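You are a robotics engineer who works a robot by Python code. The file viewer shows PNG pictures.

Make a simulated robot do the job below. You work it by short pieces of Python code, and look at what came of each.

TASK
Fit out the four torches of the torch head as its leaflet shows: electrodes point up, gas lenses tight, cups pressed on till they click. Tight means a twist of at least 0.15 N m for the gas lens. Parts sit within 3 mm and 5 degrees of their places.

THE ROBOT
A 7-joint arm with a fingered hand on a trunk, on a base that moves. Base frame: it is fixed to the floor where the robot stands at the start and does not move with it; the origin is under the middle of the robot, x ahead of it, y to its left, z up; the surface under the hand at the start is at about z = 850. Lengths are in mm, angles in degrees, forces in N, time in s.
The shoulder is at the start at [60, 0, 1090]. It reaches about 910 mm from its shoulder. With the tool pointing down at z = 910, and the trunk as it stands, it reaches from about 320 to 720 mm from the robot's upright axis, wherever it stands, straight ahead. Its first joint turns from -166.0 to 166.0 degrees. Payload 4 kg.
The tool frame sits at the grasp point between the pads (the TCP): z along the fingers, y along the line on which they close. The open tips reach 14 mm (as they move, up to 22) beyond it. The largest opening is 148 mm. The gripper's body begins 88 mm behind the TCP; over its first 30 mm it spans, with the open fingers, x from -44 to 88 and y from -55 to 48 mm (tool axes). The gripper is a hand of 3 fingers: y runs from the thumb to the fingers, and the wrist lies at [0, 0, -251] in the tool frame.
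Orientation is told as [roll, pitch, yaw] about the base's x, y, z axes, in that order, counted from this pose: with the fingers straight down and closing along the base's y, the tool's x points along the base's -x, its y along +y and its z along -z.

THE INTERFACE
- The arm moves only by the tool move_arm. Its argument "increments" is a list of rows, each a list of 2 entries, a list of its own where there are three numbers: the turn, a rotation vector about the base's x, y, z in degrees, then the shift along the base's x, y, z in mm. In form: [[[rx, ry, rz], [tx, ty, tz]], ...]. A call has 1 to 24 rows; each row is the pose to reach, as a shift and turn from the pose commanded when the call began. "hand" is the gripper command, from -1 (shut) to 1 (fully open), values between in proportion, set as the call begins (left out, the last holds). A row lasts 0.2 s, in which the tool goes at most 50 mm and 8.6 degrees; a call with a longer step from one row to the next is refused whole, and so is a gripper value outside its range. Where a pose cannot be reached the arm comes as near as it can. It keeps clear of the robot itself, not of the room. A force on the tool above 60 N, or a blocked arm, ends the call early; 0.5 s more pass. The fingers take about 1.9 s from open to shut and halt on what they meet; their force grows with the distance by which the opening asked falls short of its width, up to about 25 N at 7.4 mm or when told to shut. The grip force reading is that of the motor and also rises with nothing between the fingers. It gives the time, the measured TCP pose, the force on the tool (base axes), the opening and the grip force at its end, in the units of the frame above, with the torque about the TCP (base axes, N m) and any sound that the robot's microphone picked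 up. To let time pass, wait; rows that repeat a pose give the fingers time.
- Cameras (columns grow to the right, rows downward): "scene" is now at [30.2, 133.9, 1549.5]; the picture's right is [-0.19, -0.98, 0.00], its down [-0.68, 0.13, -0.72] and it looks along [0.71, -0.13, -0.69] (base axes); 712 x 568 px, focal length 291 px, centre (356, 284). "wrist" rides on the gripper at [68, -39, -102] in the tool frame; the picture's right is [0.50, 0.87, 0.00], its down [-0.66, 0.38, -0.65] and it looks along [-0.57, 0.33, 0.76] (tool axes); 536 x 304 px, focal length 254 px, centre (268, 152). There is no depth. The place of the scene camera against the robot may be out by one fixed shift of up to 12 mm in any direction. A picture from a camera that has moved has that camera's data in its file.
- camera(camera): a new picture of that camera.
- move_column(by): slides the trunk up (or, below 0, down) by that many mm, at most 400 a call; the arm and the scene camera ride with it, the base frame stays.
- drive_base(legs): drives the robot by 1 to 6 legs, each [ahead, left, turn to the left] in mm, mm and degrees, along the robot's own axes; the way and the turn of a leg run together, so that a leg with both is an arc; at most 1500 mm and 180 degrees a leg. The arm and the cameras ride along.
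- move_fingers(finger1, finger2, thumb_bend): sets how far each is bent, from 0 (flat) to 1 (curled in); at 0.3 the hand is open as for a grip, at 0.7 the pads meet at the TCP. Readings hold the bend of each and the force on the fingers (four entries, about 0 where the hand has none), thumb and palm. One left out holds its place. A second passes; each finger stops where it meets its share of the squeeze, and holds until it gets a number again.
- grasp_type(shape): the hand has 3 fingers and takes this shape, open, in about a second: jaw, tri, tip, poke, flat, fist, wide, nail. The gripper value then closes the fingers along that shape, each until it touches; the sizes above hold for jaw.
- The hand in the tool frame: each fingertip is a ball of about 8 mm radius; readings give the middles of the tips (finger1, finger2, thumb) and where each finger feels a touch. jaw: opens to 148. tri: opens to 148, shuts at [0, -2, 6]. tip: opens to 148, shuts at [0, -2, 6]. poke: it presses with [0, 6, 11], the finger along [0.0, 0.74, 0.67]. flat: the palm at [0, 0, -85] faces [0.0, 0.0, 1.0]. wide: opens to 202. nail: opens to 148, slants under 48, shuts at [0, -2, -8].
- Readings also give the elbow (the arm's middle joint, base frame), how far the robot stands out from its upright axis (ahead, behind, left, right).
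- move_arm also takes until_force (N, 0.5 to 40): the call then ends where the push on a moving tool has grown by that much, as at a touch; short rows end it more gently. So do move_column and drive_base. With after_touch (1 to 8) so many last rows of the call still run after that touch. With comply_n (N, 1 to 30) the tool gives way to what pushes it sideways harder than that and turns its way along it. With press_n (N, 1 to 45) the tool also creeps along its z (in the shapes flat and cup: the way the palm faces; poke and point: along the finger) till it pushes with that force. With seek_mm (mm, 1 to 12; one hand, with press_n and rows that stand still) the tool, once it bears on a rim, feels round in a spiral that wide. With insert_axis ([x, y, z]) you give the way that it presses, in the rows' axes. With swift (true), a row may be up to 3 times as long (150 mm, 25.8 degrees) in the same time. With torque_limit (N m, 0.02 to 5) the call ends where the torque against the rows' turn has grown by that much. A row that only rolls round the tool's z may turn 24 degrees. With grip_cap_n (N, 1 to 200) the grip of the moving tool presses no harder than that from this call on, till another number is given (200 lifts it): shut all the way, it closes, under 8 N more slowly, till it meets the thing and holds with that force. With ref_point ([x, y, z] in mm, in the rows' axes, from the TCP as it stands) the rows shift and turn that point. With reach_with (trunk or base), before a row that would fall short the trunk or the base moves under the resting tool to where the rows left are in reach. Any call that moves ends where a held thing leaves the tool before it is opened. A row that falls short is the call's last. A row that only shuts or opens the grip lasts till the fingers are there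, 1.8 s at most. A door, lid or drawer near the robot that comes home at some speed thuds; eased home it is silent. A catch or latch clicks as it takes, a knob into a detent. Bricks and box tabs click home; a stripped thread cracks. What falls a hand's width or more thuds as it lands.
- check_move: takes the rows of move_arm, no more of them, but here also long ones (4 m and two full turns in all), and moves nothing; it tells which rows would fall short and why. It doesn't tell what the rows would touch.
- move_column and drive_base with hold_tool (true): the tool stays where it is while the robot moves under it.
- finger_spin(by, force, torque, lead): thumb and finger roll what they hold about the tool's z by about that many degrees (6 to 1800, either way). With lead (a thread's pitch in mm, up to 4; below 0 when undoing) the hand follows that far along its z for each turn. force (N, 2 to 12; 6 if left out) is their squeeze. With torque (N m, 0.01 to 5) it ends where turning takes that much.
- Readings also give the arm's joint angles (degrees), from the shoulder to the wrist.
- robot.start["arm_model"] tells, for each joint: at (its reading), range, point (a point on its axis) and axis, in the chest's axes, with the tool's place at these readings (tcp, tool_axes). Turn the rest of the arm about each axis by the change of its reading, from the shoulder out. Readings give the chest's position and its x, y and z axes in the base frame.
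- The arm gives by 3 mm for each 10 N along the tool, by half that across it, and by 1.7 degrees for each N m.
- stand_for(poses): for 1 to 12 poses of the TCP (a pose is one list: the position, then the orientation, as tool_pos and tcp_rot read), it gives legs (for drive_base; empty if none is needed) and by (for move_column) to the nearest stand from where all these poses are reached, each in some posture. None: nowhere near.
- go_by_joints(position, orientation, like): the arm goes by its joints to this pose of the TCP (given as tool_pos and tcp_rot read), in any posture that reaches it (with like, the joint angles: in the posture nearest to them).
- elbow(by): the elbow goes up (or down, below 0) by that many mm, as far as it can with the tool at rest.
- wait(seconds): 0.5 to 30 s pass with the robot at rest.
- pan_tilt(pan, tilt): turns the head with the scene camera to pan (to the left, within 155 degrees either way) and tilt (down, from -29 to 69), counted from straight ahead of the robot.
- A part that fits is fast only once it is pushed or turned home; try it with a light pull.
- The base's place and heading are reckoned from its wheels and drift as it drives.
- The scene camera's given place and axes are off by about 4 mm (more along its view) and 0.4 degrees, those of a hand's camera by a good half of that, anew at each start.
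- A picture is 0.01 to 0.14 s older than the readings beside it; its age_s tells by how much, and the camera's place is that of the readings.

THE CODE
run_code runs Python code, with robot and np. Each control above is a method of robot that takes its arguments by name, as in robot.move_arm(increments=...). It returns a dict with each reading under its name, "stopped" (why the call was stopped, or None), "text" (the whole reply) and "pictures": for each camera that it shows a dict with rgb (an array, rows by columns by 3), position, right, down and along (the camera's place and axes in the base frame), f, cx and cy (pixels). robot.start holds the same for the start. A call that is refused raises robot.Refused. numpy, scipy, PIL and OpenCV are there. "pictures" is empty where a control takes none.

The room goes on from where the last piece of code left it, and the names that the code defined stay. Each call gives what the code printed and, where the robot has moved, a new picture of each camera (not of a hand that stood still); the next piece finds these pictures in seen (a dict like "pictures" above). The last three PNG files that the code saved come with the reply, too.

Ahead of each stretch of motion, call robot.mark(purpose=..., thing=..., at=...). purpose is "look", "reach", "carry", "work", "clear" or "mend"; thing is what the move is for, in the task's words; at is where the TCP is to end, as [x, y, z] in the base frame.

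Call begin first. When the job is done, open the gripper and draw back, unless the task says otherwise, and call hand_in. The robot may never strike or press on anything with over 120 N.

Request:
begin()

```text
The code runs in /workdir/runs/start0.
time: 0.0
tool_pos: [456.3, -103.4, 1193.6]
tcp_rot: [0.1, 0.0, 0.0]
contact_force: [-1.1, 1.8, -0.4]
moment: [0.0, -0.04, -0.02]
grip_width: 148.0
finger_force: 0.1
shape: jaw
bend: [0.3, 0.3, 0.3]
finger forces: [0.1, 0.0, 0.0, 0.1, 0.0, 0.0]
fingertips: [[71.2, 40.9, 5.7], [-70.5, 41.1, 6.0], [0.3, -81.7, 5.8]]
joint angles: [-4.7, 8.9, -22.6, 83.5, 3.4, 88.3, -107.8]
elbow: [146.7, -5.8, 1419.2]
trunk travel left (down, up): [-525.0, 65.0]
robot x, y, heading: [2.3, -4.2, -0.2]
stands out: [539.0, 285.0, 324.0, 261.0]
chest position: [0.4, 0.8, 1088.9]
chest axes: [[1.0, 0.0, 0.0], [0.0, 1.0, 0.0], [0.0, 0.0, 1.0]]
head pan, tilt: [-10.8, 43.8]
at 0 s; pictures: scene, wrist
```

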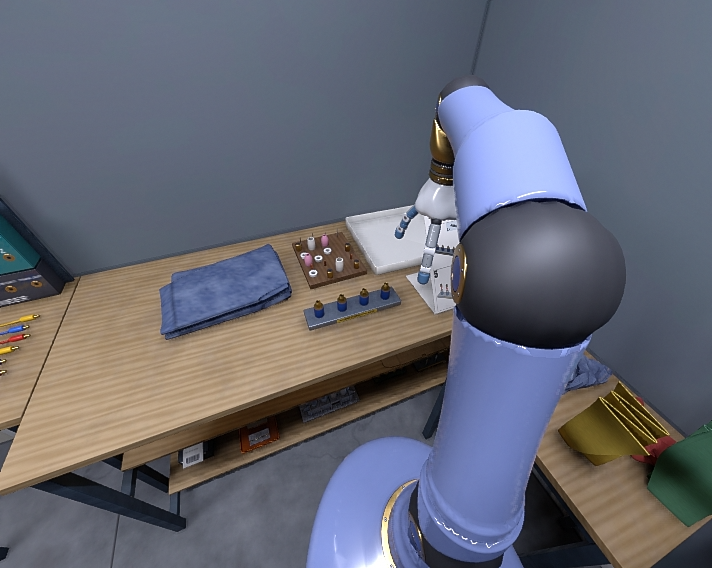

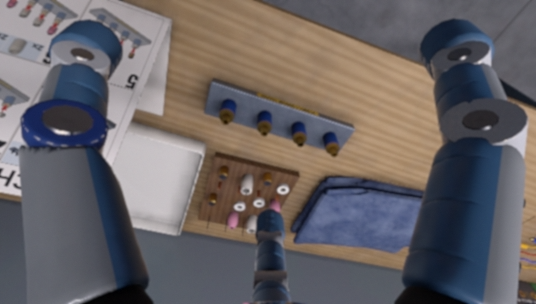

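```python
from PIL import Image
import cv2
print(robot.start.keys())
for k,v in robot.start['pictures'].items():
    print(k,{a:b for a,b in v.items() if a!='rgb'})
def crop(p,box,s,name):
    im=Image.fromarray(np.asarray(p['rgb']).astype(np.uint8)).crop(box)
    im=im.resize((im.width*s,im.height*s),Image.BICUBIC); im.save(name)
P0=robot.start['pictures']
crop(P0['scene'],(280,195,480,345),6,'a.png')
crop(P0['wrist'],(0,0,380,250),4,'b.png')
print(robot.start['arm_model'])
```

```text
dict_keys(['stopped', 'text', 'time', 'tool_pos', 'tcp_rot', 'contact_force', 'moment', 'grip_width', 'finger_force', 'shape', 'bend', 'finger forces', 'fingertips', 'joint angles', 'elbow', 'trunk travel left (down, up)', 'robot x, y, heading', 'stands out', 'chest position', 'chest axes', 'head pan, tilt', 'pictures', 'arm_model'])
scene {'position': array([  30.2,  133.9, 1549.5]), 'right': array([-1.869e-01, -9.824e-01,  1.000e-04]), 'down': array([-0.6802,  0.1293, -0.7215]), 'along': array([ 0.7088, -0.1349, -0.6924]), 'f': 290.6, 'cx': 356.0, 'cy': 284.0, 'age_s': 0.091}
wrist {'position': array([ 389.1, -143. , 1295.7]), 'right': array([-4.995e-01,  8.663e-01,  1.000e-04]), 'down': array([0.6566, 0.3786, 0.6523]), 'along': array([ 0.565 ,  0.3259, -0.758 ]), 'f': 253.6, 'cx': 268.0, 'cy': 152.0, 'age_s': 0.089}
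{'at': [-4.69, 8.93, -22.59, 83.47, 3.4, 88.26, -107.78], 'range': [[-164.0, 164.0], [-84.0, 118.0], [-147.0, 147.0], [2.0, 147.0], [-164.0, 164.0], [-115.0, 115.0], [-172.0, 172.0]], 'point': [[60.0, 0.0, -161.7], [60.0, -0.1, 0.2], [75.6, 1.2, 100.0], [146.4, -7.1, 327.5], [246.6, -36.9, 360.8], [455.9, -103.9, 354.2], [455.9, -103.9, 284.2]], 'axis': [[0.0, 0.0, -1.0], [-0.0817, 0.9967, 0.0], [0.1547, 0.0126, 0.9879], [0.3027, 0.9512, -0.0596], [0.9519, -0.3048, -0.0301], [0.305, 0.9524, -0.0004], [0.0001, -0.0004, -1.0]], 'slides': [False, False, False, False, False, False, False], 'tcp': [456.0, -104.0, 103.5], 'tool_axes': [[-1.0, -0.0004, -0.0001], [-0.0004, 1.0, -0.0004], [0.0001, -0.0004, -1.0]]}
at 0 s; pictures: a.png, b.png
```

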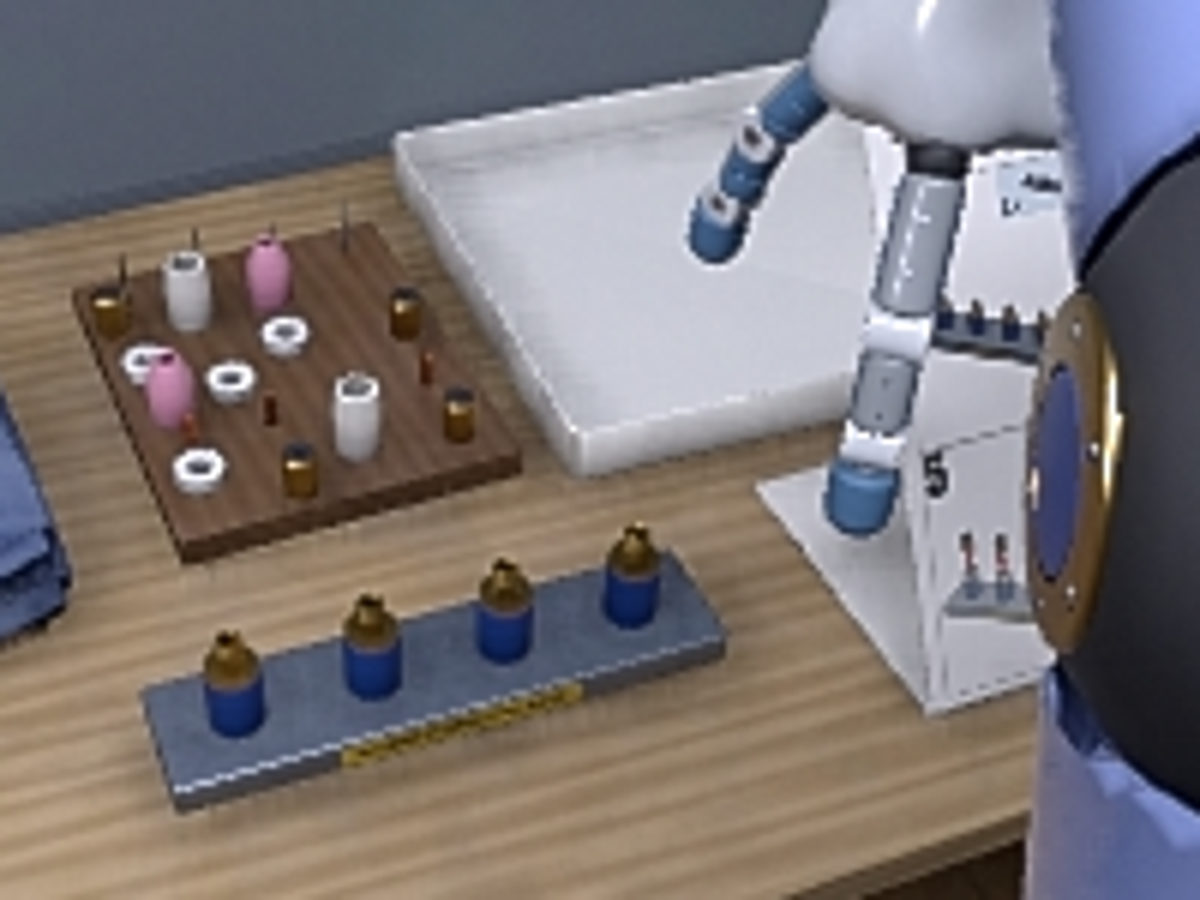

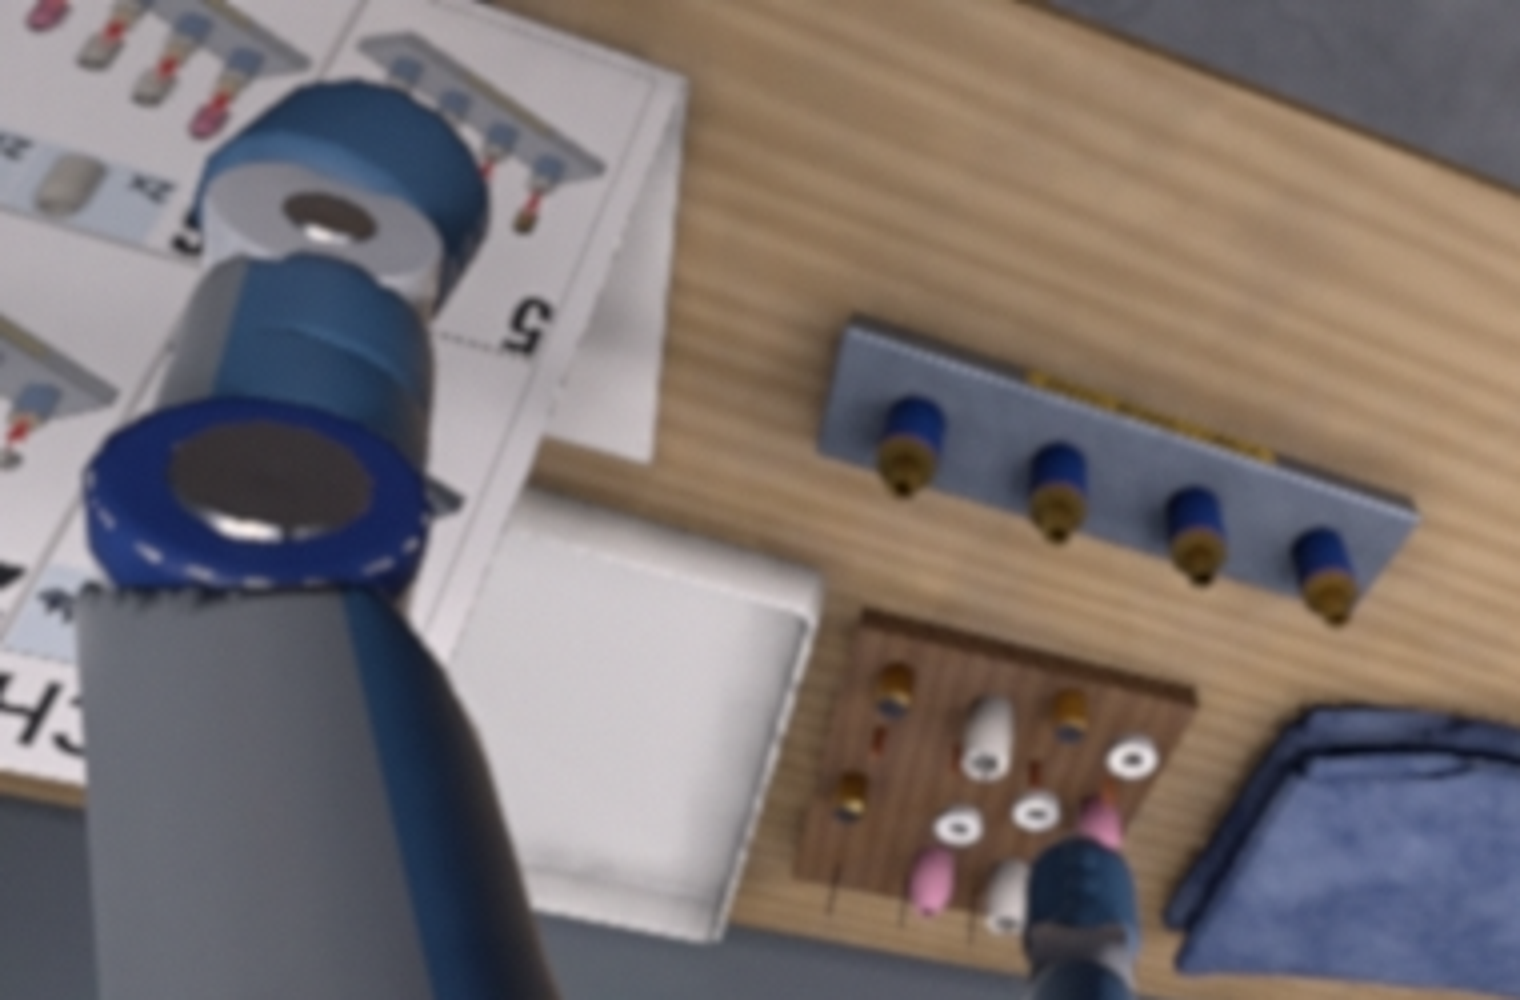

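```python
from scipy.spatial.transform import Rotation as Rot
np.set_printoptions(precision=2,suppress=True,linewidth=150)
def ray(p,u,v):
    d=np.array(p['along'])+np.array(p['right'])*(u-p['cx'])/p['f']+np.array(p['down'])*(v-p['cy'])/p['f']
    return np.array(p['position'],float),d/np.linalg.norm(d)
def onz(p,u,v,z):
    o,d=ray(p,u,v); return o+d*(z-o[2])/d[2]
def proj(p,X):
    d=np.array(X,float)-p['position']; z=d@p['along']
    return np.array([p['cx']+p['f']*(d@p['right'])/z,p['cy']+p['f']*(d@p['down'])/z])
def tri(obs):
    A=np.zeros((3,3));b=np.zeros(3);R=[]
    for p,u,v in obs:
        o,d=ray(p,u,v);M=np.eye(3)-np.outer(d,d);A+=M;b+=M@o;R.append((o,M))
    X=np.linalg.solve(A,b);return X,[round(float(np.linalg.norm(M@(X-o))),2) for o,M in R]
S=P0['scene'];W=P0['wrist']
s=lambda x,y:(S,280+x/6,195+y/6)
w=lambda x,y:(W,x/4,y/4)
for n,a,b in [('t1',(228,635),(1337,615)),('t2',(370,598),(1202,577)),('t3',(503,563),(1057,535)),('t4',(637,528),(903,488)),
 ('easel corner',(757,487),(650,460)),('easel front',(928,715),(685,78)),('tray fl',(185,545),(1195,692)),('tray fr',(520,455),(863,612)),('tray br',(372,224),(795,877)),
 ('ring',(198,466),(1132,760)),('cupw',(357,383),(987,765)),('lens',(458,398),(893,705)),('plate',(175,793),(1417,515)),('plate',(725,635),(850,322))]:
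    print(n,*tri([s(*a),w(*b)]))
print(tri([s(935,473),w(528,325)]))
```

```text
t1 [609.82 132.75 927.88] [6.03, 6.03]
t2 [622.1   61.72 928.26] [5.42, 5.42]
t3 [636.12  -8.45 926.06] [5.41, 5.41]
t4 [644.3  -80.38 930.44] [5.24, 5.24]
easel corner [ 749.19 -188.22  848.  ] [4.34, 4.34]
easel front [ 557.69 -220.08  855.91] [5.23, 5.23]
tray fl [745.96 149.98 858.63] [8.15, 8.15]
tray fr [788.59 -52.92 856.76] [7.84, 7.84]
tray br [1048.61   -0.59  859.76] [3.96, 3.96]
ring [802.1  138.58 871.72] [4.41, 4.41]
cupw [810.94  42.12 911.24] [5.03, 5.03]
lens [815.54 -18.29 887.67] [4.64, 4.64]
plate [569.24 168.19 866.83] [4.78, 4.78]
plate [ 614.17 -125.97  872.93] [6.12, 6.12]
(array([ 620.86, -225.93,  966.48]), [4.64, 4.64])
at 0 s; pictures: none, as the robot has not moved
```

```python
def warp(p,O,U,V,nu,nv,res):
    uu,vv=np.meshgrid(np.arange(nu)*res,np.arange(nv)*res)
    X=np.array(O)+uu[...,None]*np.array(U)+vv[...,None]*np.array(V)
    d=X-p['position'];z=d@p['along']
    mx=(p['cx']+p['f']*(d@p['right'])/z-0.5).astype(np.float32);my=(p['cy']+p['f']*(d@p['down'])/z-0.5).astype(np.float32)
    mx[z<=0]=-10
    return cv2.remap(np.asarray(p['rgb']).astype(np.uint8),mx,my,cv2.INTER_CUBIC)
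a=np.radians(9.5);ex=np.array([np.cos(a),np.sin(a),0]);ey=np.array([-np.sin(a),np.cos(a),0]);ez=np.array([0,0,1.])
up=ex*np.cos(np.radians(61))+ez*np.sin(np.radians(61))
O=np.array([558,-220,856.])+up*420+ey*30
im=np.hstack([warp(W,O,-ey,-up,700,900,0.5),warp(S,O,-ey,-up,700,900,0.5)])
Image.fromarray(im).save('a.png')
im=warp(S,[1300,700,850],[0,-1,0],[-1,0,0],1300,1300,1.0)
for k in range(0,1300,100):
    cv2.line(im,(k,0),(k,1300),(255,255,0),1);cv2.line(im,(0,k),(1300,k),(255,255,0),1)
    cv2.putText(im,str(700-k),(k,12),0,0.4,(255,0,0));cv2.putText(im,str(1300-k),(0,k),0,0.4,(255,0,0))
Image.fromarray(im).save('b.png')
crop(S,(0,250,712,568),2,'c.png')
```

```text
at 0 s; pictures: a.png, b.png, c.png
```

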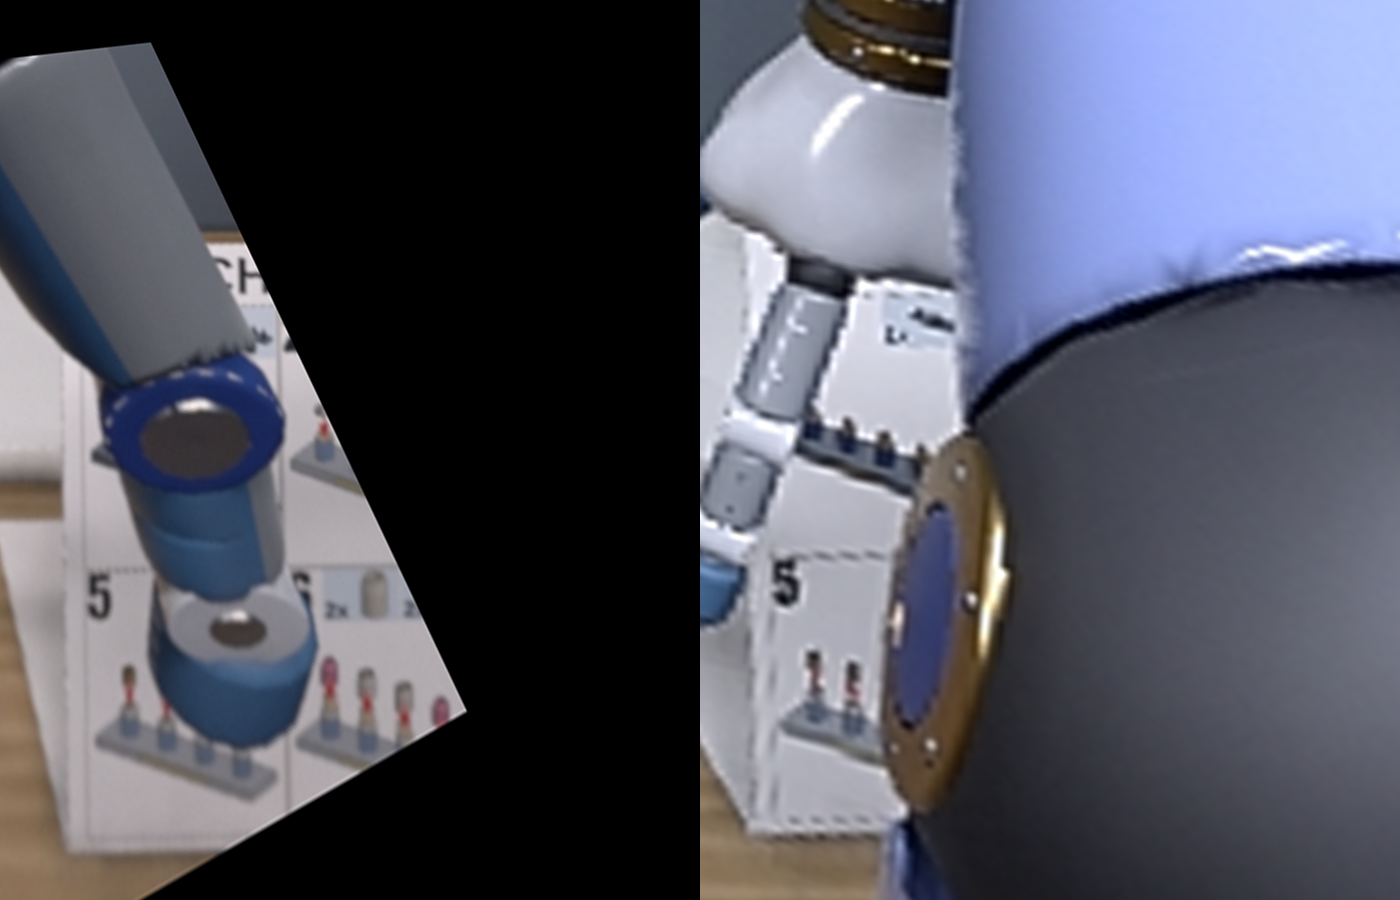

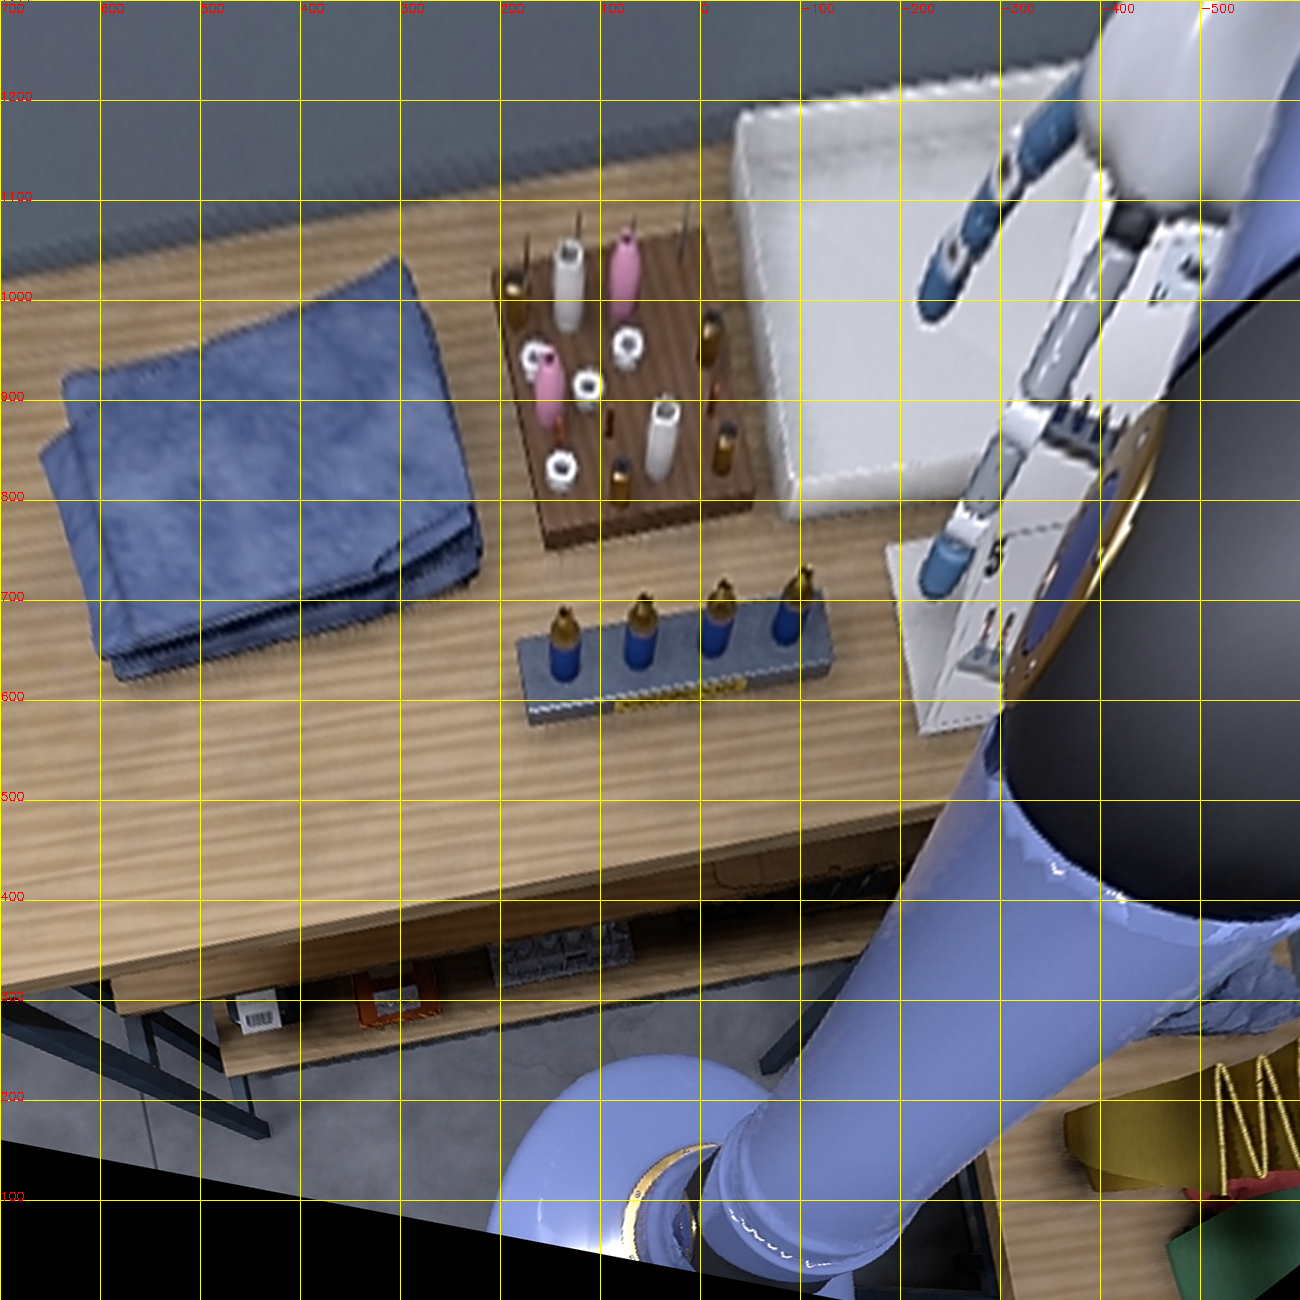

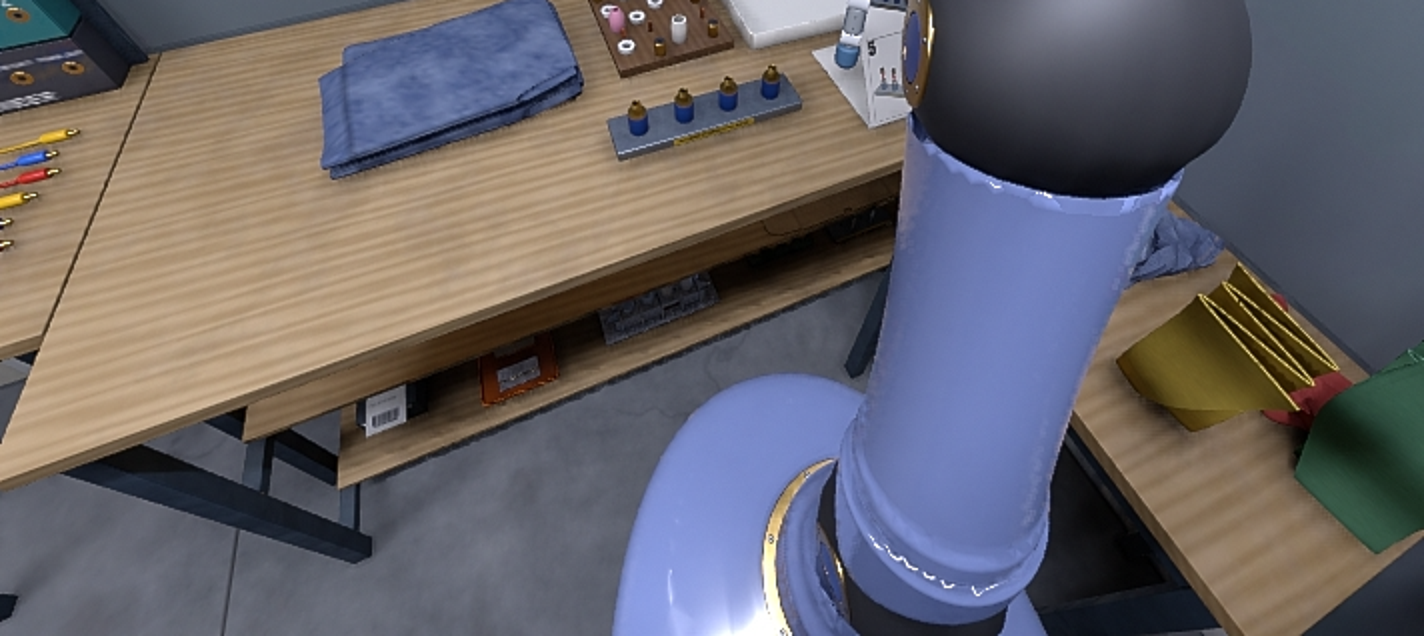

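```python
for poses in [[[1020,20,900,0,0,0],[1000,180,900,0,0,0],[610,133,960,0,0,0],[645,-80,960,0,0,0]],
              [[1020,20,900,0,0,0]],[[950,20,900,0,0,0]],[[850,20,900,0,0,0]],[[1020,20,900,0,-20,0]],[[1020,20,900,0,-40,0]]]:
    try:
        r=robot.stand_for(poses=poses);print(r['text'])
    except Exception as e: print('ERR',e)
r=robot.check_move(increments=[[[0,0,-20],[70,-330,-70]]]);print(r['text'])
```

```text
legs: None
by: None
legs: None
by: None
legs: None
by: None
legs: [[300.0, 0.0, 0.0]]
by: -200.0
legs: [[300.0, 0.0, 0.0]]
by: -200.0
legs: [[300.0, 0.0, 0.0]]
by: -200.0
would fall short: row 1 (row 1: the arm is stretched; short by 53.0 mm and 3.0 degrees; no clear posture reaches the last pose from here; it does with the base 71.0 mm ahead and -71.0 to the left; it does with the tool turned by [-10.0, -28.0, 0.0] degrees about the base axes; with reach_with the robot looks for a place from which the rows are in reach)
fingertips at the last pose, as now bent (base frame): [[473.0, -371.0, 1117.0], [607.0, -420.0, 1117.0], [498.0, -511.0, 1117.0]]
at 0 s; pictures: scene, wrist
```

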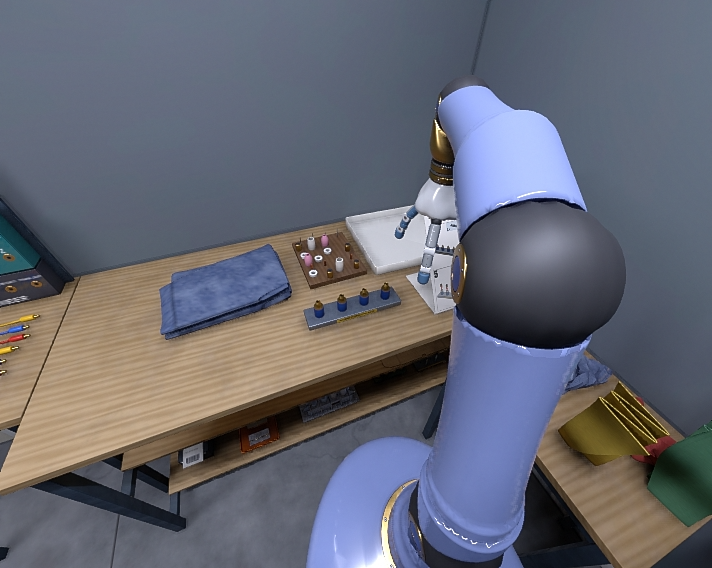

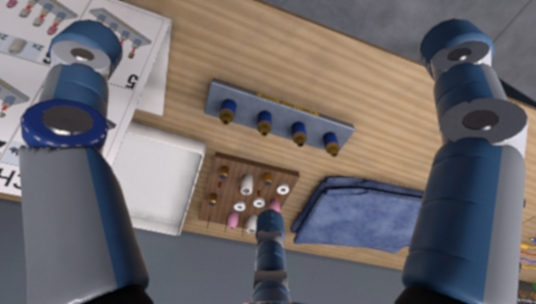

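```python
robot.mark(purpose="look",thing="room between base and bench",at=[456,-103,1194])
r=robot.pan_tilt(pan=10,tilt=69);print(r['text'])
S1=robot.camera(camera='scene')['pictures']['scene']
crop(S1,(0,0,712,568),2,'a.png')
print({a:b for a,b in S1.items() if a!='rgb'})
```

```text
time: 1.3
tool_pos: [456.3, -103.4, 1193.6]
tcp_rot: [0.1, 0.0, 0.0]
contact_force: [0.4, 0.8, -0.6]
moment: [-0.01, 0.01, 0.02]
grip_width: 148.0
finger_force: 0.0
shape: jaw
bend: [0.3, 0.3, 0.3]
finger forces: [0.1, 0.1, 0.0, 0.1, 0.0, 0.0]
fingertips: [[71.2, 40.9, 5.7], [-70.5, 41.1, 6.0], [0.3, -81.7, 5.8]]
joint angles: [-4.7, 8.9, -22.6, 83.5, 3.4, 88.3, -107.8]
elbow: [146.7, -5.8, 1419.2]
trunk travel left (down, up): [-525.0, 65.0]
robot x, y, heading: [2.3, -4.2, -0.2]
stands out: [539.0, 285.0, 339.0, 261.0]
chest position: [0.5, 0.8, 1088.9]
chest axes: [[1.0, 0.0, -0.0001], [0.0, 1.0, 0.0], [0.0001, 0.0, 1.0]]
head pan, tilt: [10.0, 68.7]
{'position': array([  -0.1,  161.5, 1515.8]), 'right': array([ 0.17, -0.98,  0.  ]), 'down': array([-0.92, -0.16, -0.36]), 'along': array([ 0.36,  0.06, -0.93]), 'f': 290.6, 'cx': 356.0, 'cy': 284.0, 'age_s': 0.079}
at 1 s; pictures: scene, wrist, a.png
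```

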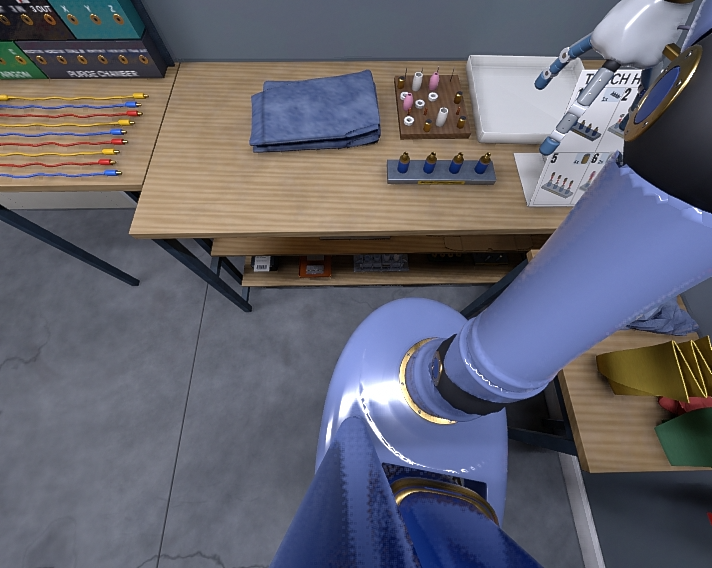

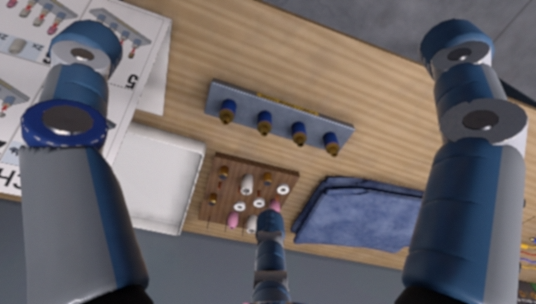

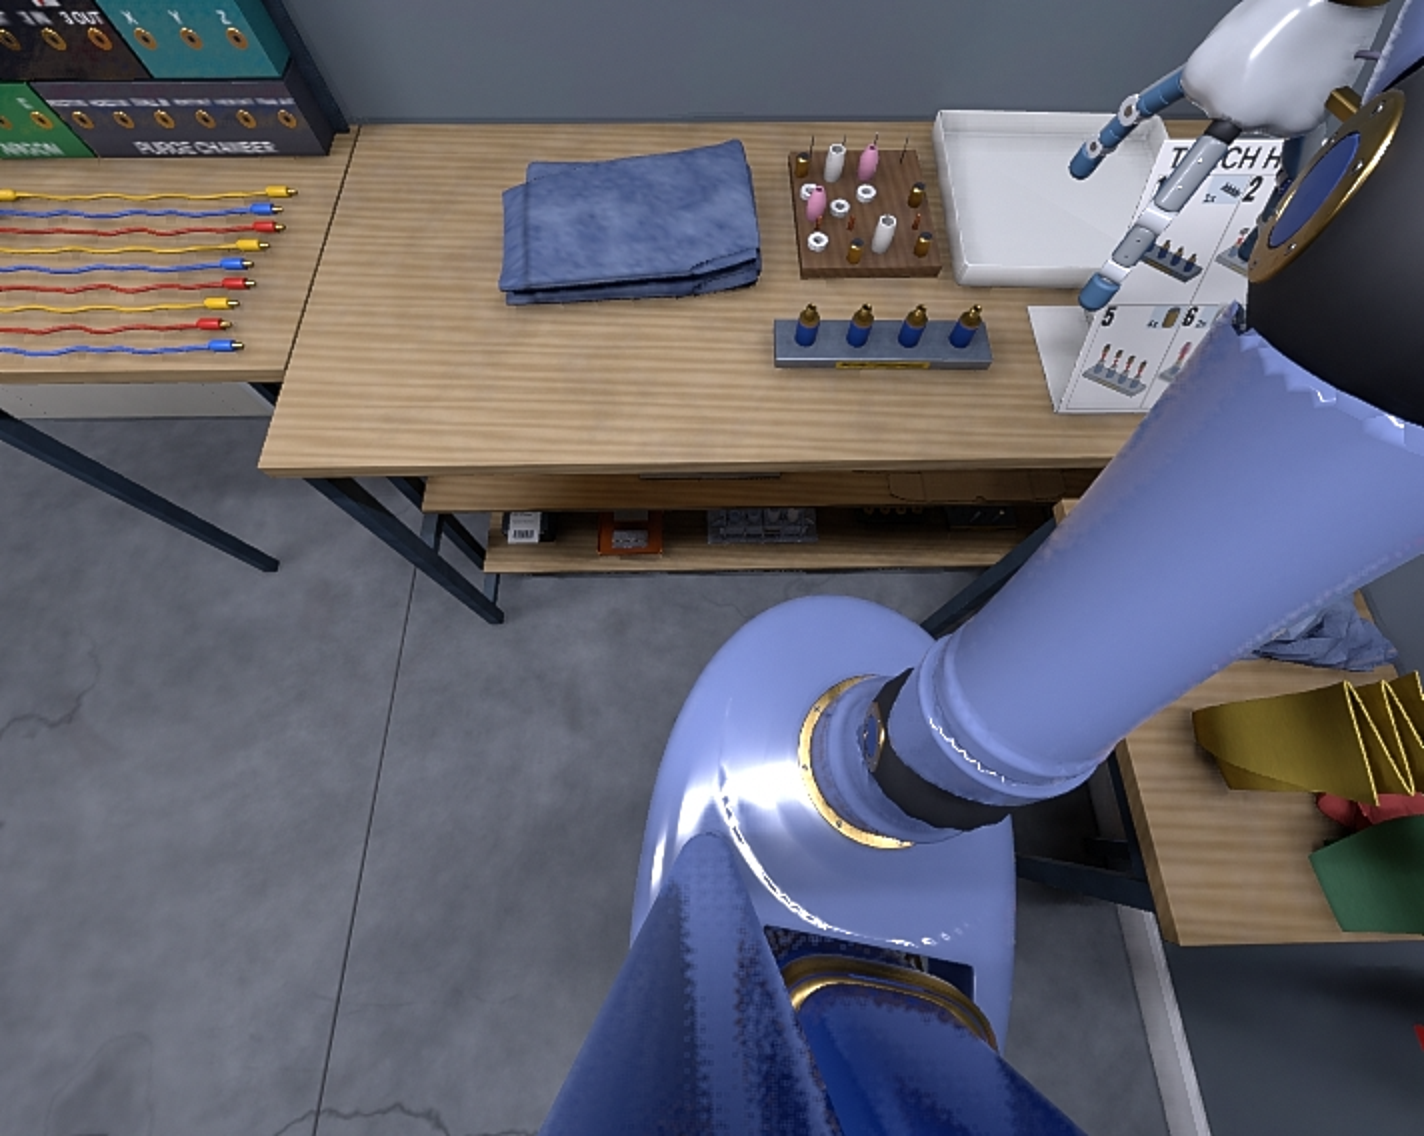

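```python
def ony(p,u,v,y):
    o,d=ray(p,u,v); return o+d*(y-o[1])/d[1]
a=np.radians(10);ex=np.array([np.cos(a),np.sin(a),0]);ey=np.array([-np.sin(a),np.cos(a),0])
def B(X): return np.array([X@ex,X@ey,X[2]])
for n,u,v,z in [('edge L',259,464,850),('edge R',1100,462,850),('back',700,122,850),('leg foot',502,624,0),('side tbl corner',1057,502,850),('side tbl corner',1057,502,750),('side tbl c2',1178,945,750),('side tbl c2',1178,945,850),
   ('shelf1',424,510,600),('shelf1',424,510,550),('shelf1',424,510,500),('shelf2',486,572,200),('shelf2',486,572,150),('shelf2',486,572,250),('leg top',305,479,815),('trayfl',801,278,850),('trayfr',938,277,850),('traybl',790,152,865),('traybr',922,150,865)]:
    X=onz(S1,u/2,v/2,z);print(n,X,B(X))
print('front',ony(S1,410,298,0),ony(S1,420,298,0),ony(S1,430,300,0))
for z in (950,900,850,800,750):
    print(z,onz(S1,317,470,z),onz(S1,508,440,z),onz(S1,412,298,z),onz(S1,399,378,z))
print(proj(S1,[60,0,928]),proj(S1,[60,0,1089]))
```

```text
edge L [297.11 821.41 850.  ] [435.24 757.34 850.  ]
edge R [ 492.41 -273.39  850.  ] [ 437.45 -354.74  850.  ]
back [1078.35  372.19  850.  ] [1126.59  179.28  850.  ]
leg foot [323.82 793.42   0.  ] [456.68 725.13   0.  ]
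side tbl corner [ 421.81 -215.01  850.  ] [ 378.07 -284.99  850.  ]
side tbl corner [ 485.18 -271.56  750.  ] [ 430.65 -351.69  750.  ]
side tbl c2 [ -65.19 -384.08  750.  ] [-130.9  -366.92  750.  ]
side tbl c2 [ -56.69 -312.84  850.  ] [-110.15 -298.24  850.  ]
shelf1 [371.52 741.13 600.  ] [494.57 665.35 600.  ]
shelf1 [391.81 772.77 550.  ] [520.04 692.99 550.  ]
shelf1 [412.1  804.42 500.  ] [545.52 720.64 500.  ]
shelf2 [399.8 787.6 200. ] [530.49 706.21 200.  ]
shelf2 [414.99 811.39 150.  ] [549.59 727.   150.  ]
shelf2 [384.6  763.81 250.  ] [511.39 685.42 250.  ]
leg top [301.39 783.01 815.  ] [432.78 718.77 815.  ]
trayfl [746.59 154.68 850.  ] [762.11  22.69 850.  ]
trayfr [784.79 -51.14 850.  ] [ 763.98 -186.64  850.  ]
traybl [1004.72  205.95  865.  ] [1025.22   28.35  865.  ]
traybr [1047.75  -10.45  865.  ] [1030.02 -192.23  865.  ]
front [435.43   0.   318.84] [350.23   0.   569.3 ] [287.68   0.   735.44]
950 [-123.14  206.07  950.  ] [ -22.58 -109.19  950.  ] [206.49  81.12 950.  ] [ 46.39  88.6  950.  ]
900 [-134.02  210.01  900.  ] [ -24.56 -133.11  900.  ] [224.74  74.02 900.  ] [ 50.5   82.16 900.  ]
850 [-144.89  213.95  850.  ] [ -26.55 -157.03  850.  ] [243.    66.91 850.  ] [ 54.6   75.72 850.  ]
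800 [-155.76  217.89  800.  ] [ -28.54 -180.95  800.  ] [261.25  59.81 800.  ] [ 58.71  69.28 800.  ]
750 [-166.64  221.83  750.  ] [ -30.52 -204.87  750.  ] [279.51  52.71 750.  ] [ 62.82  62.83 750.  ]
[444.08 379.74] [476.38 373.34]
at 1 s; pictures: none, as the robot has not moved
```

```python
def sf(poses):
    try:
        r=robot.stand_for(poses=poses);return r['text'].replace('\n',' ')
    except Exception as e: return 'ERR '+str(e)
for x in (730,760,790,820,850,880,910,930):
    print(x,sf([[x,20,900,0,0,0]]),'|',sf([[x,180,900,0,0,0]]),'|',sf([[x,100,1050,0,0,0]]))
for p in (5,10,15,20,30,40):
    print(p,sf([[1020,20,900,0,-p,0]]),'|',sf([[990,180,900,0,-p,0]]))
```

```text
730 legs: [[150.0, 0.0, 0.0]] by: 0.0 | legs: [[150.0, 75.0, 0.0]] by: 0.0 | legs: [[225.0, -75.0, 0.0]] by: 0.0
760 legs: [[225.0, -75.0, 0.0]] by: 0.0 | legs: [[225.0, 0.0, 0.0], [0.0, 0.0, 15.0]] by: 0.0 | legs: [[225.0, 0.0, 0.0], [0.0, 0.0, 15.0]] by: 0.0
790 legs: [[225.0, -75.0, 0.0]] by: 0.0 | legs: [[225.0, 0.0, 0.0], [0.0, 0.0, 15.0]] by: 0.0 | legs: [[225.0, 0.0, 0.0], [0.0, 0.0, 15.0]] by: 0.0
820 legs: [[225.0, -75.0, 0.0]] by: 0.0 | legs: [[225.0, 0.0, 0.0], [0.0, 0.0, 15.0]] by: 0.0 | legs: [[225.0, 0.0, 0.0], [0.0, 0.0, 15.0]] by: 0.0
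850 legs: [[300.0, 0.0, 0.0]] by: -200.0 | legs: [[300.0, 0.0, 0.0]] by: -200.0 | legs: [[225.0, 0.0, 0.0], [0.0, 0.0, 15.0]] by: 0.0
880 legs: [[300.0, 0.0, 0.0]] by: -200.0 | legs: [[300.0, 0.0, 0.0]] by: -200.0 | legs: None by: None
910 legs: [[300.0, 0.0, 0.0]] by: -200.0 | legs: None by: None | legs: None by: None
930 legs: [[300.0, 0.0, 0.0]] by: -200.0 | legs: None by: None | legs: None by: None
5 legs: None by: None | legs: None by: None
10 legs: None by: None | legs: None by: None
15 legs: None by: None | legs: None by: None
20 legs: [[300.0, 0.0, 0.0]] by: -200.0 | legs: [[300.0, 0.0, 0.0]] by: -200.0
30 legs: [[300.0, 0.0, 0.0]] by: -200.0 | legs: [[300.0, 0.0, 0.0]] by: -200.0
40 legs: [[300.0, 0.0, 0.0]] by: -200.0 | legs: [[300.0, 0.0, 0.0]] by: -200.0
at 1 s; pictures: scene, wrist
```

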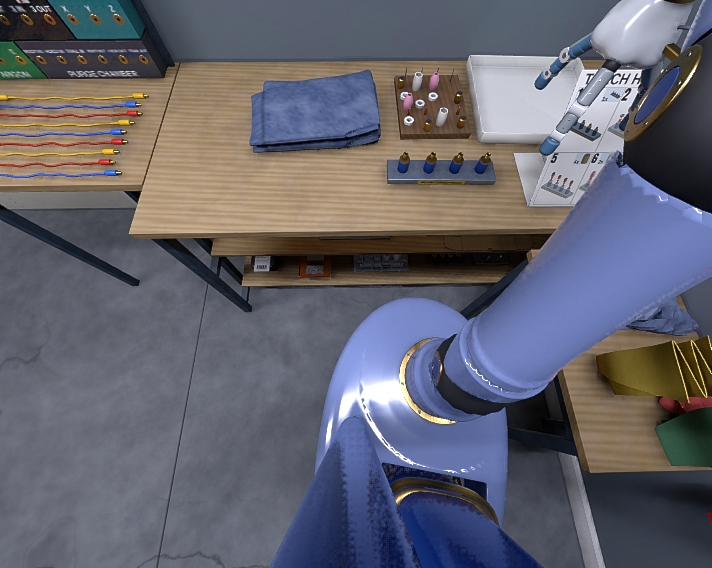

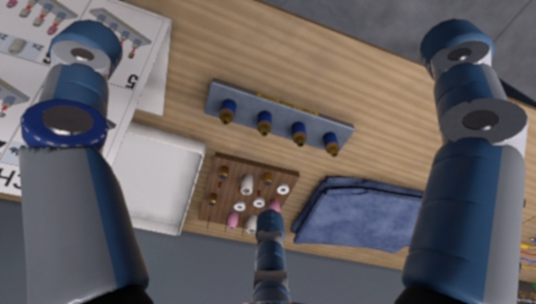

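```python
crop(W,(230,0,536,130),4,'a.png')
g=np.asarray(W['rgb']).astype(float)
for u in (280,320,360,400,520):
    col=g[:,u,0]-g[:,u,2]
    v=np.argmax(col>25)
    print(u,v,B(onz(W,u+.5,v,850)))
print(B(onz(W,685/4,78/4,850)),B(onz(S1,1055/2,411/2,850)))
print(B(onz(W,650/4,460/4,850)),B(onz(S1,1028/2,307/2,850)))
```

```text
280 9 [ 435.35 -159.61  850.  ]
320 24 [433.28 -90.83 850.  ]
360 40 [432.43 -16.08 850.  ]
400 56 [431.51  64.79 850.  ]
520 102 [425.   348.46 850.  ]
[ 508.87 -318.3   850.  ] [ 518.44 -312.58  850.  ]
[ 698.5  -315.96  850.  ] [ 704.29 -312.29  850.  ]
at 1 s; pictures: a.png
```

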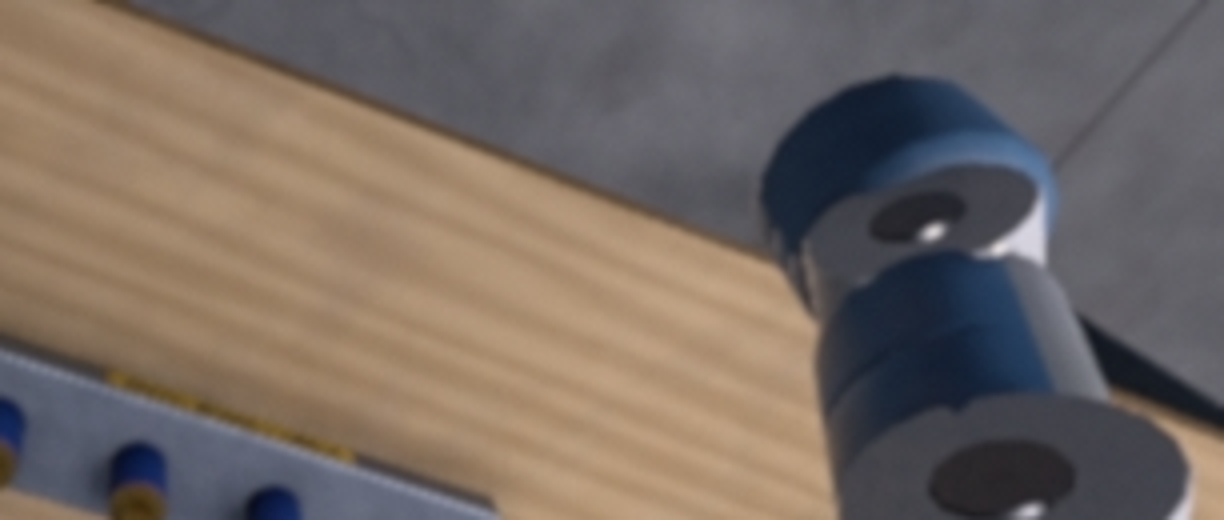

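```python
robot.mark(purpose="reach",thing="stand in front of the torch head and its parts",at=[665,-25,1194])
r=robot.drive_base(legs=[[196,-23,10.3]]);print(r['text'])
```

```text
time: 3.4
tool_pos: [666.5, -27.5, 1193.8]
tcp_rot: [0.0, 0.1, 9.9]
contact_force: [-0.6, 0.2, -0.4]
moment: [-0.02, -0.01, -0.02]
grip_width: 148.0
finger_force: 0.0
shape: jaw
bend: [0.3, 0.3, 0.3]
finger forces: [0.0, 0.0, 0.1, 0.0, 0.0, 0.0]
fingertips: [[71.2, 40.9, 5.7], [-70.5, 41.1, 6.0], [0.3, -81.7, 5.8]]
joint angles: [-4.7, 8.9, -22.6, 83.5, 3.4, 88.3, -107.8]
elbow: [344.5, 15.4, 1418.1]
trunk travel left (down, up): [-525.0, 65.0]
robot x, y, heading: [198.6, -1.2, 10.1]
stands out: [539.0, 349.0, 339.0, 276.0]
chest position: [198.9, -2.8, 1090.0]
chest axes: [[0.9848, 0.1736, 0.0002], [-0.1736, 0.9848, -0.0001], [-0.0002, 0.0001, 1.0]]
head pan, tilt: [10.0, 68.7]
at 3 s; pictures: scene, wrist
```

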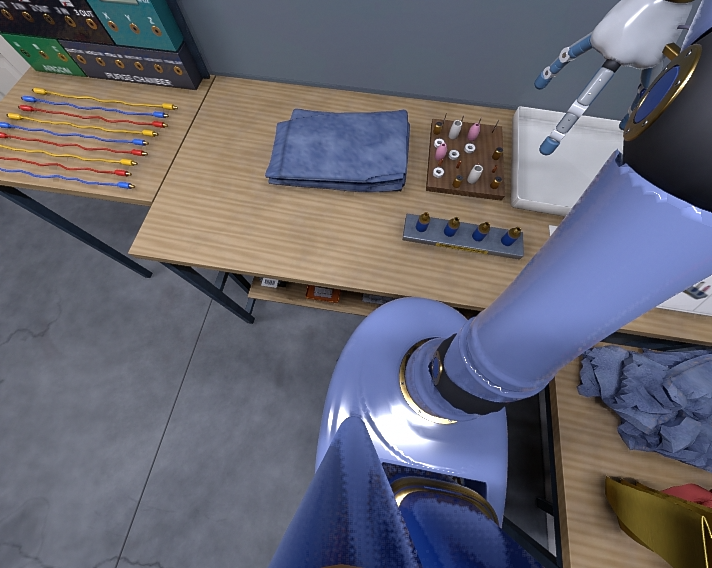

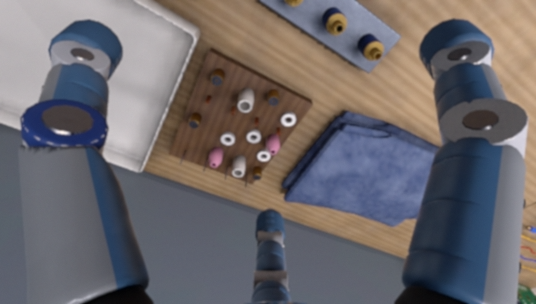

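```python
R0=np.diag([-1.,1,-1])
def Rof(rpy): return Rot.from_euler('xyz',rpy,degrees=True).as_matrix()@R0
def rpy_of(R): return Rot.from_matrix(R@R0).as_euler('xyz',degrees=True)
def Wd(u,v,z): return ex*u+ey*v+ez*z
LOG=[]
cur={'p':np.array(r['tool_pos'],float),'R':Rof(r['tcp_rot']),'r':r}
cmd={'p':cur['p'].copy(),'R':cur['R'].copy()}
def upd(r):
    cur['p']=np.array(r['tool_pos'],float);cur['R']=Rof(r['tcp_rot']);cur['r']=r
def brief(r):
    print('t',r['time'],'pos',r['tool_pos'],'rot',r['tcp_rot'],'F',r['contact_force'],'M',r['moment'],'w',r['grip_width'],'gf',r['finger_force'],'stop',r['stopped'])
    std=('time','tool_pos','tcp_rot','contact_force','moment','grip_width','finger_force','shape','bend','finger forces','fingertips','joint angles','elbow','trunk travel','robot x','stands out','chest','head pan')
    for l in r['text'].split('\n'):
        if not l.startswith(std): print('   ',l)
def path_rows(wps,step=40,astep=7.5,p0=None,Rs=None,smooth=True):
    # wps: list of (pos,R); corners are rounded
    p0=cmd['p'] if p0 is None else p0; Rs=cmd['R'] if Rs is None else Rs
    P=[p0]+[np.array(w[0],float) for w in wps];Q=[Rs]+[w[1] for w in wps]
    pts=[];rv=[]
    for i in range(len(P)-1):
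        d=Rot.from_matrix(Q[i+1]@Q[i].T).as_rotvec()
        n=max(np.linalg.norm(P[i+1]-P[i])/step,np.degrees(np.linalg.norm(d))/astep,1e-3)
        m=max(2,int(n*20))
        for k in range(1,m+1):
            pts.append(P[i]+(P[i+1]-P[i])*k/m)
            rv.append(Rot.from_matrix(Rot.from_rotvec(d*k/m).as_matrix()@Q[i]@Rs.T).as_rotvec(degrees=True))
    pts=np.array(pts);rv=np.array(rv);N=max(1,int(np.ceil(len(pts)/20*(1.12 if smooth else 1))))
    t=np.arange(1,N+1)/N
    if smooth and N>2: t=t-0.1*np.sin(2*np.pi*t)/(2*np.pi)
    idx=np.clip(np.round(t*len(pts)).astype(int)-1,0,len(pts)-1)
    return [[rv[i].tolist(),(pts[i]-p0).tolist()] for i in idx]
def run_rows(rows,quiet=False,**kw):
    r=robot.move_arm(increments=rows,**kw);upd(r)
    if r['stopped'] is None and not any(k in kw for k in('press_n','comply_n','ref_point')):
        cmd['R']=Rot.from_rotvec(rows[-1][0],degrees=True).as_matrix()@cmd['R'];cmd['p']=cmd['p']+np.array(rows[-1][1])
    else:
        cmd['p']=cur['p'].copy();cmd['R']=cur['R'].copy()
    LOG.append(r)
    if not quiet: brief(r)
    return r
def go(wps,step=40,astep=7.5,**kw):
    return run_rows(path_rows(wps,step,astep),**kw)
def chk(wps):
    rows=[[Rot.from_matrix(R@cmd['R'].T).as_rotvec(degrees=True).tolist(),(np.array(p)-cmd['p']).tolist()] for p,R in wps]
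    print(robot.check_move(increments=rows)['text'])
def pic(c='wrist'): return robot.camera(camera=c)['pictures'][c]
S2=seen['scene'];W2=seen['wrist']
wps=[(Wd(540,-300,1170),Rof([0,0,-8])),(Wd(478,-450,1108),Rof([0,0,-20]))]
chk(wps)
robot.mark(purpose="look",thing="leaflet",at=wps[-1][0].tolist())
r=go(wps);L1=pic()
O=Wd(513,-315,856)+up*320+ey*20
def leaf(p,name): Image.fromarray(warp(p,O,-ey,-up,1440,1020,1/3)).save(name)
leaf(L1,'a.png')
```

```text
every row is in reach
fingertips at the last pose, as now bent (base frame): [[496.0, -297.0, 1101.0], [630.0, -345.0, 1102.0], [521.0, -437.0, 1102.0]]
t 6.8 pos [548.5, -357.8, 1106.7] rot [-0.1, -0.1, -19.8] F [-0.8, -0.2, 0.0] M [-0.01, -0.03, -0.02] w 148.0 gf 0.1 stop None
    joints allow a turn about the tool's z of: [340.0, -40.0]
at 7 s; pictures: scene, wrist, a.png
```

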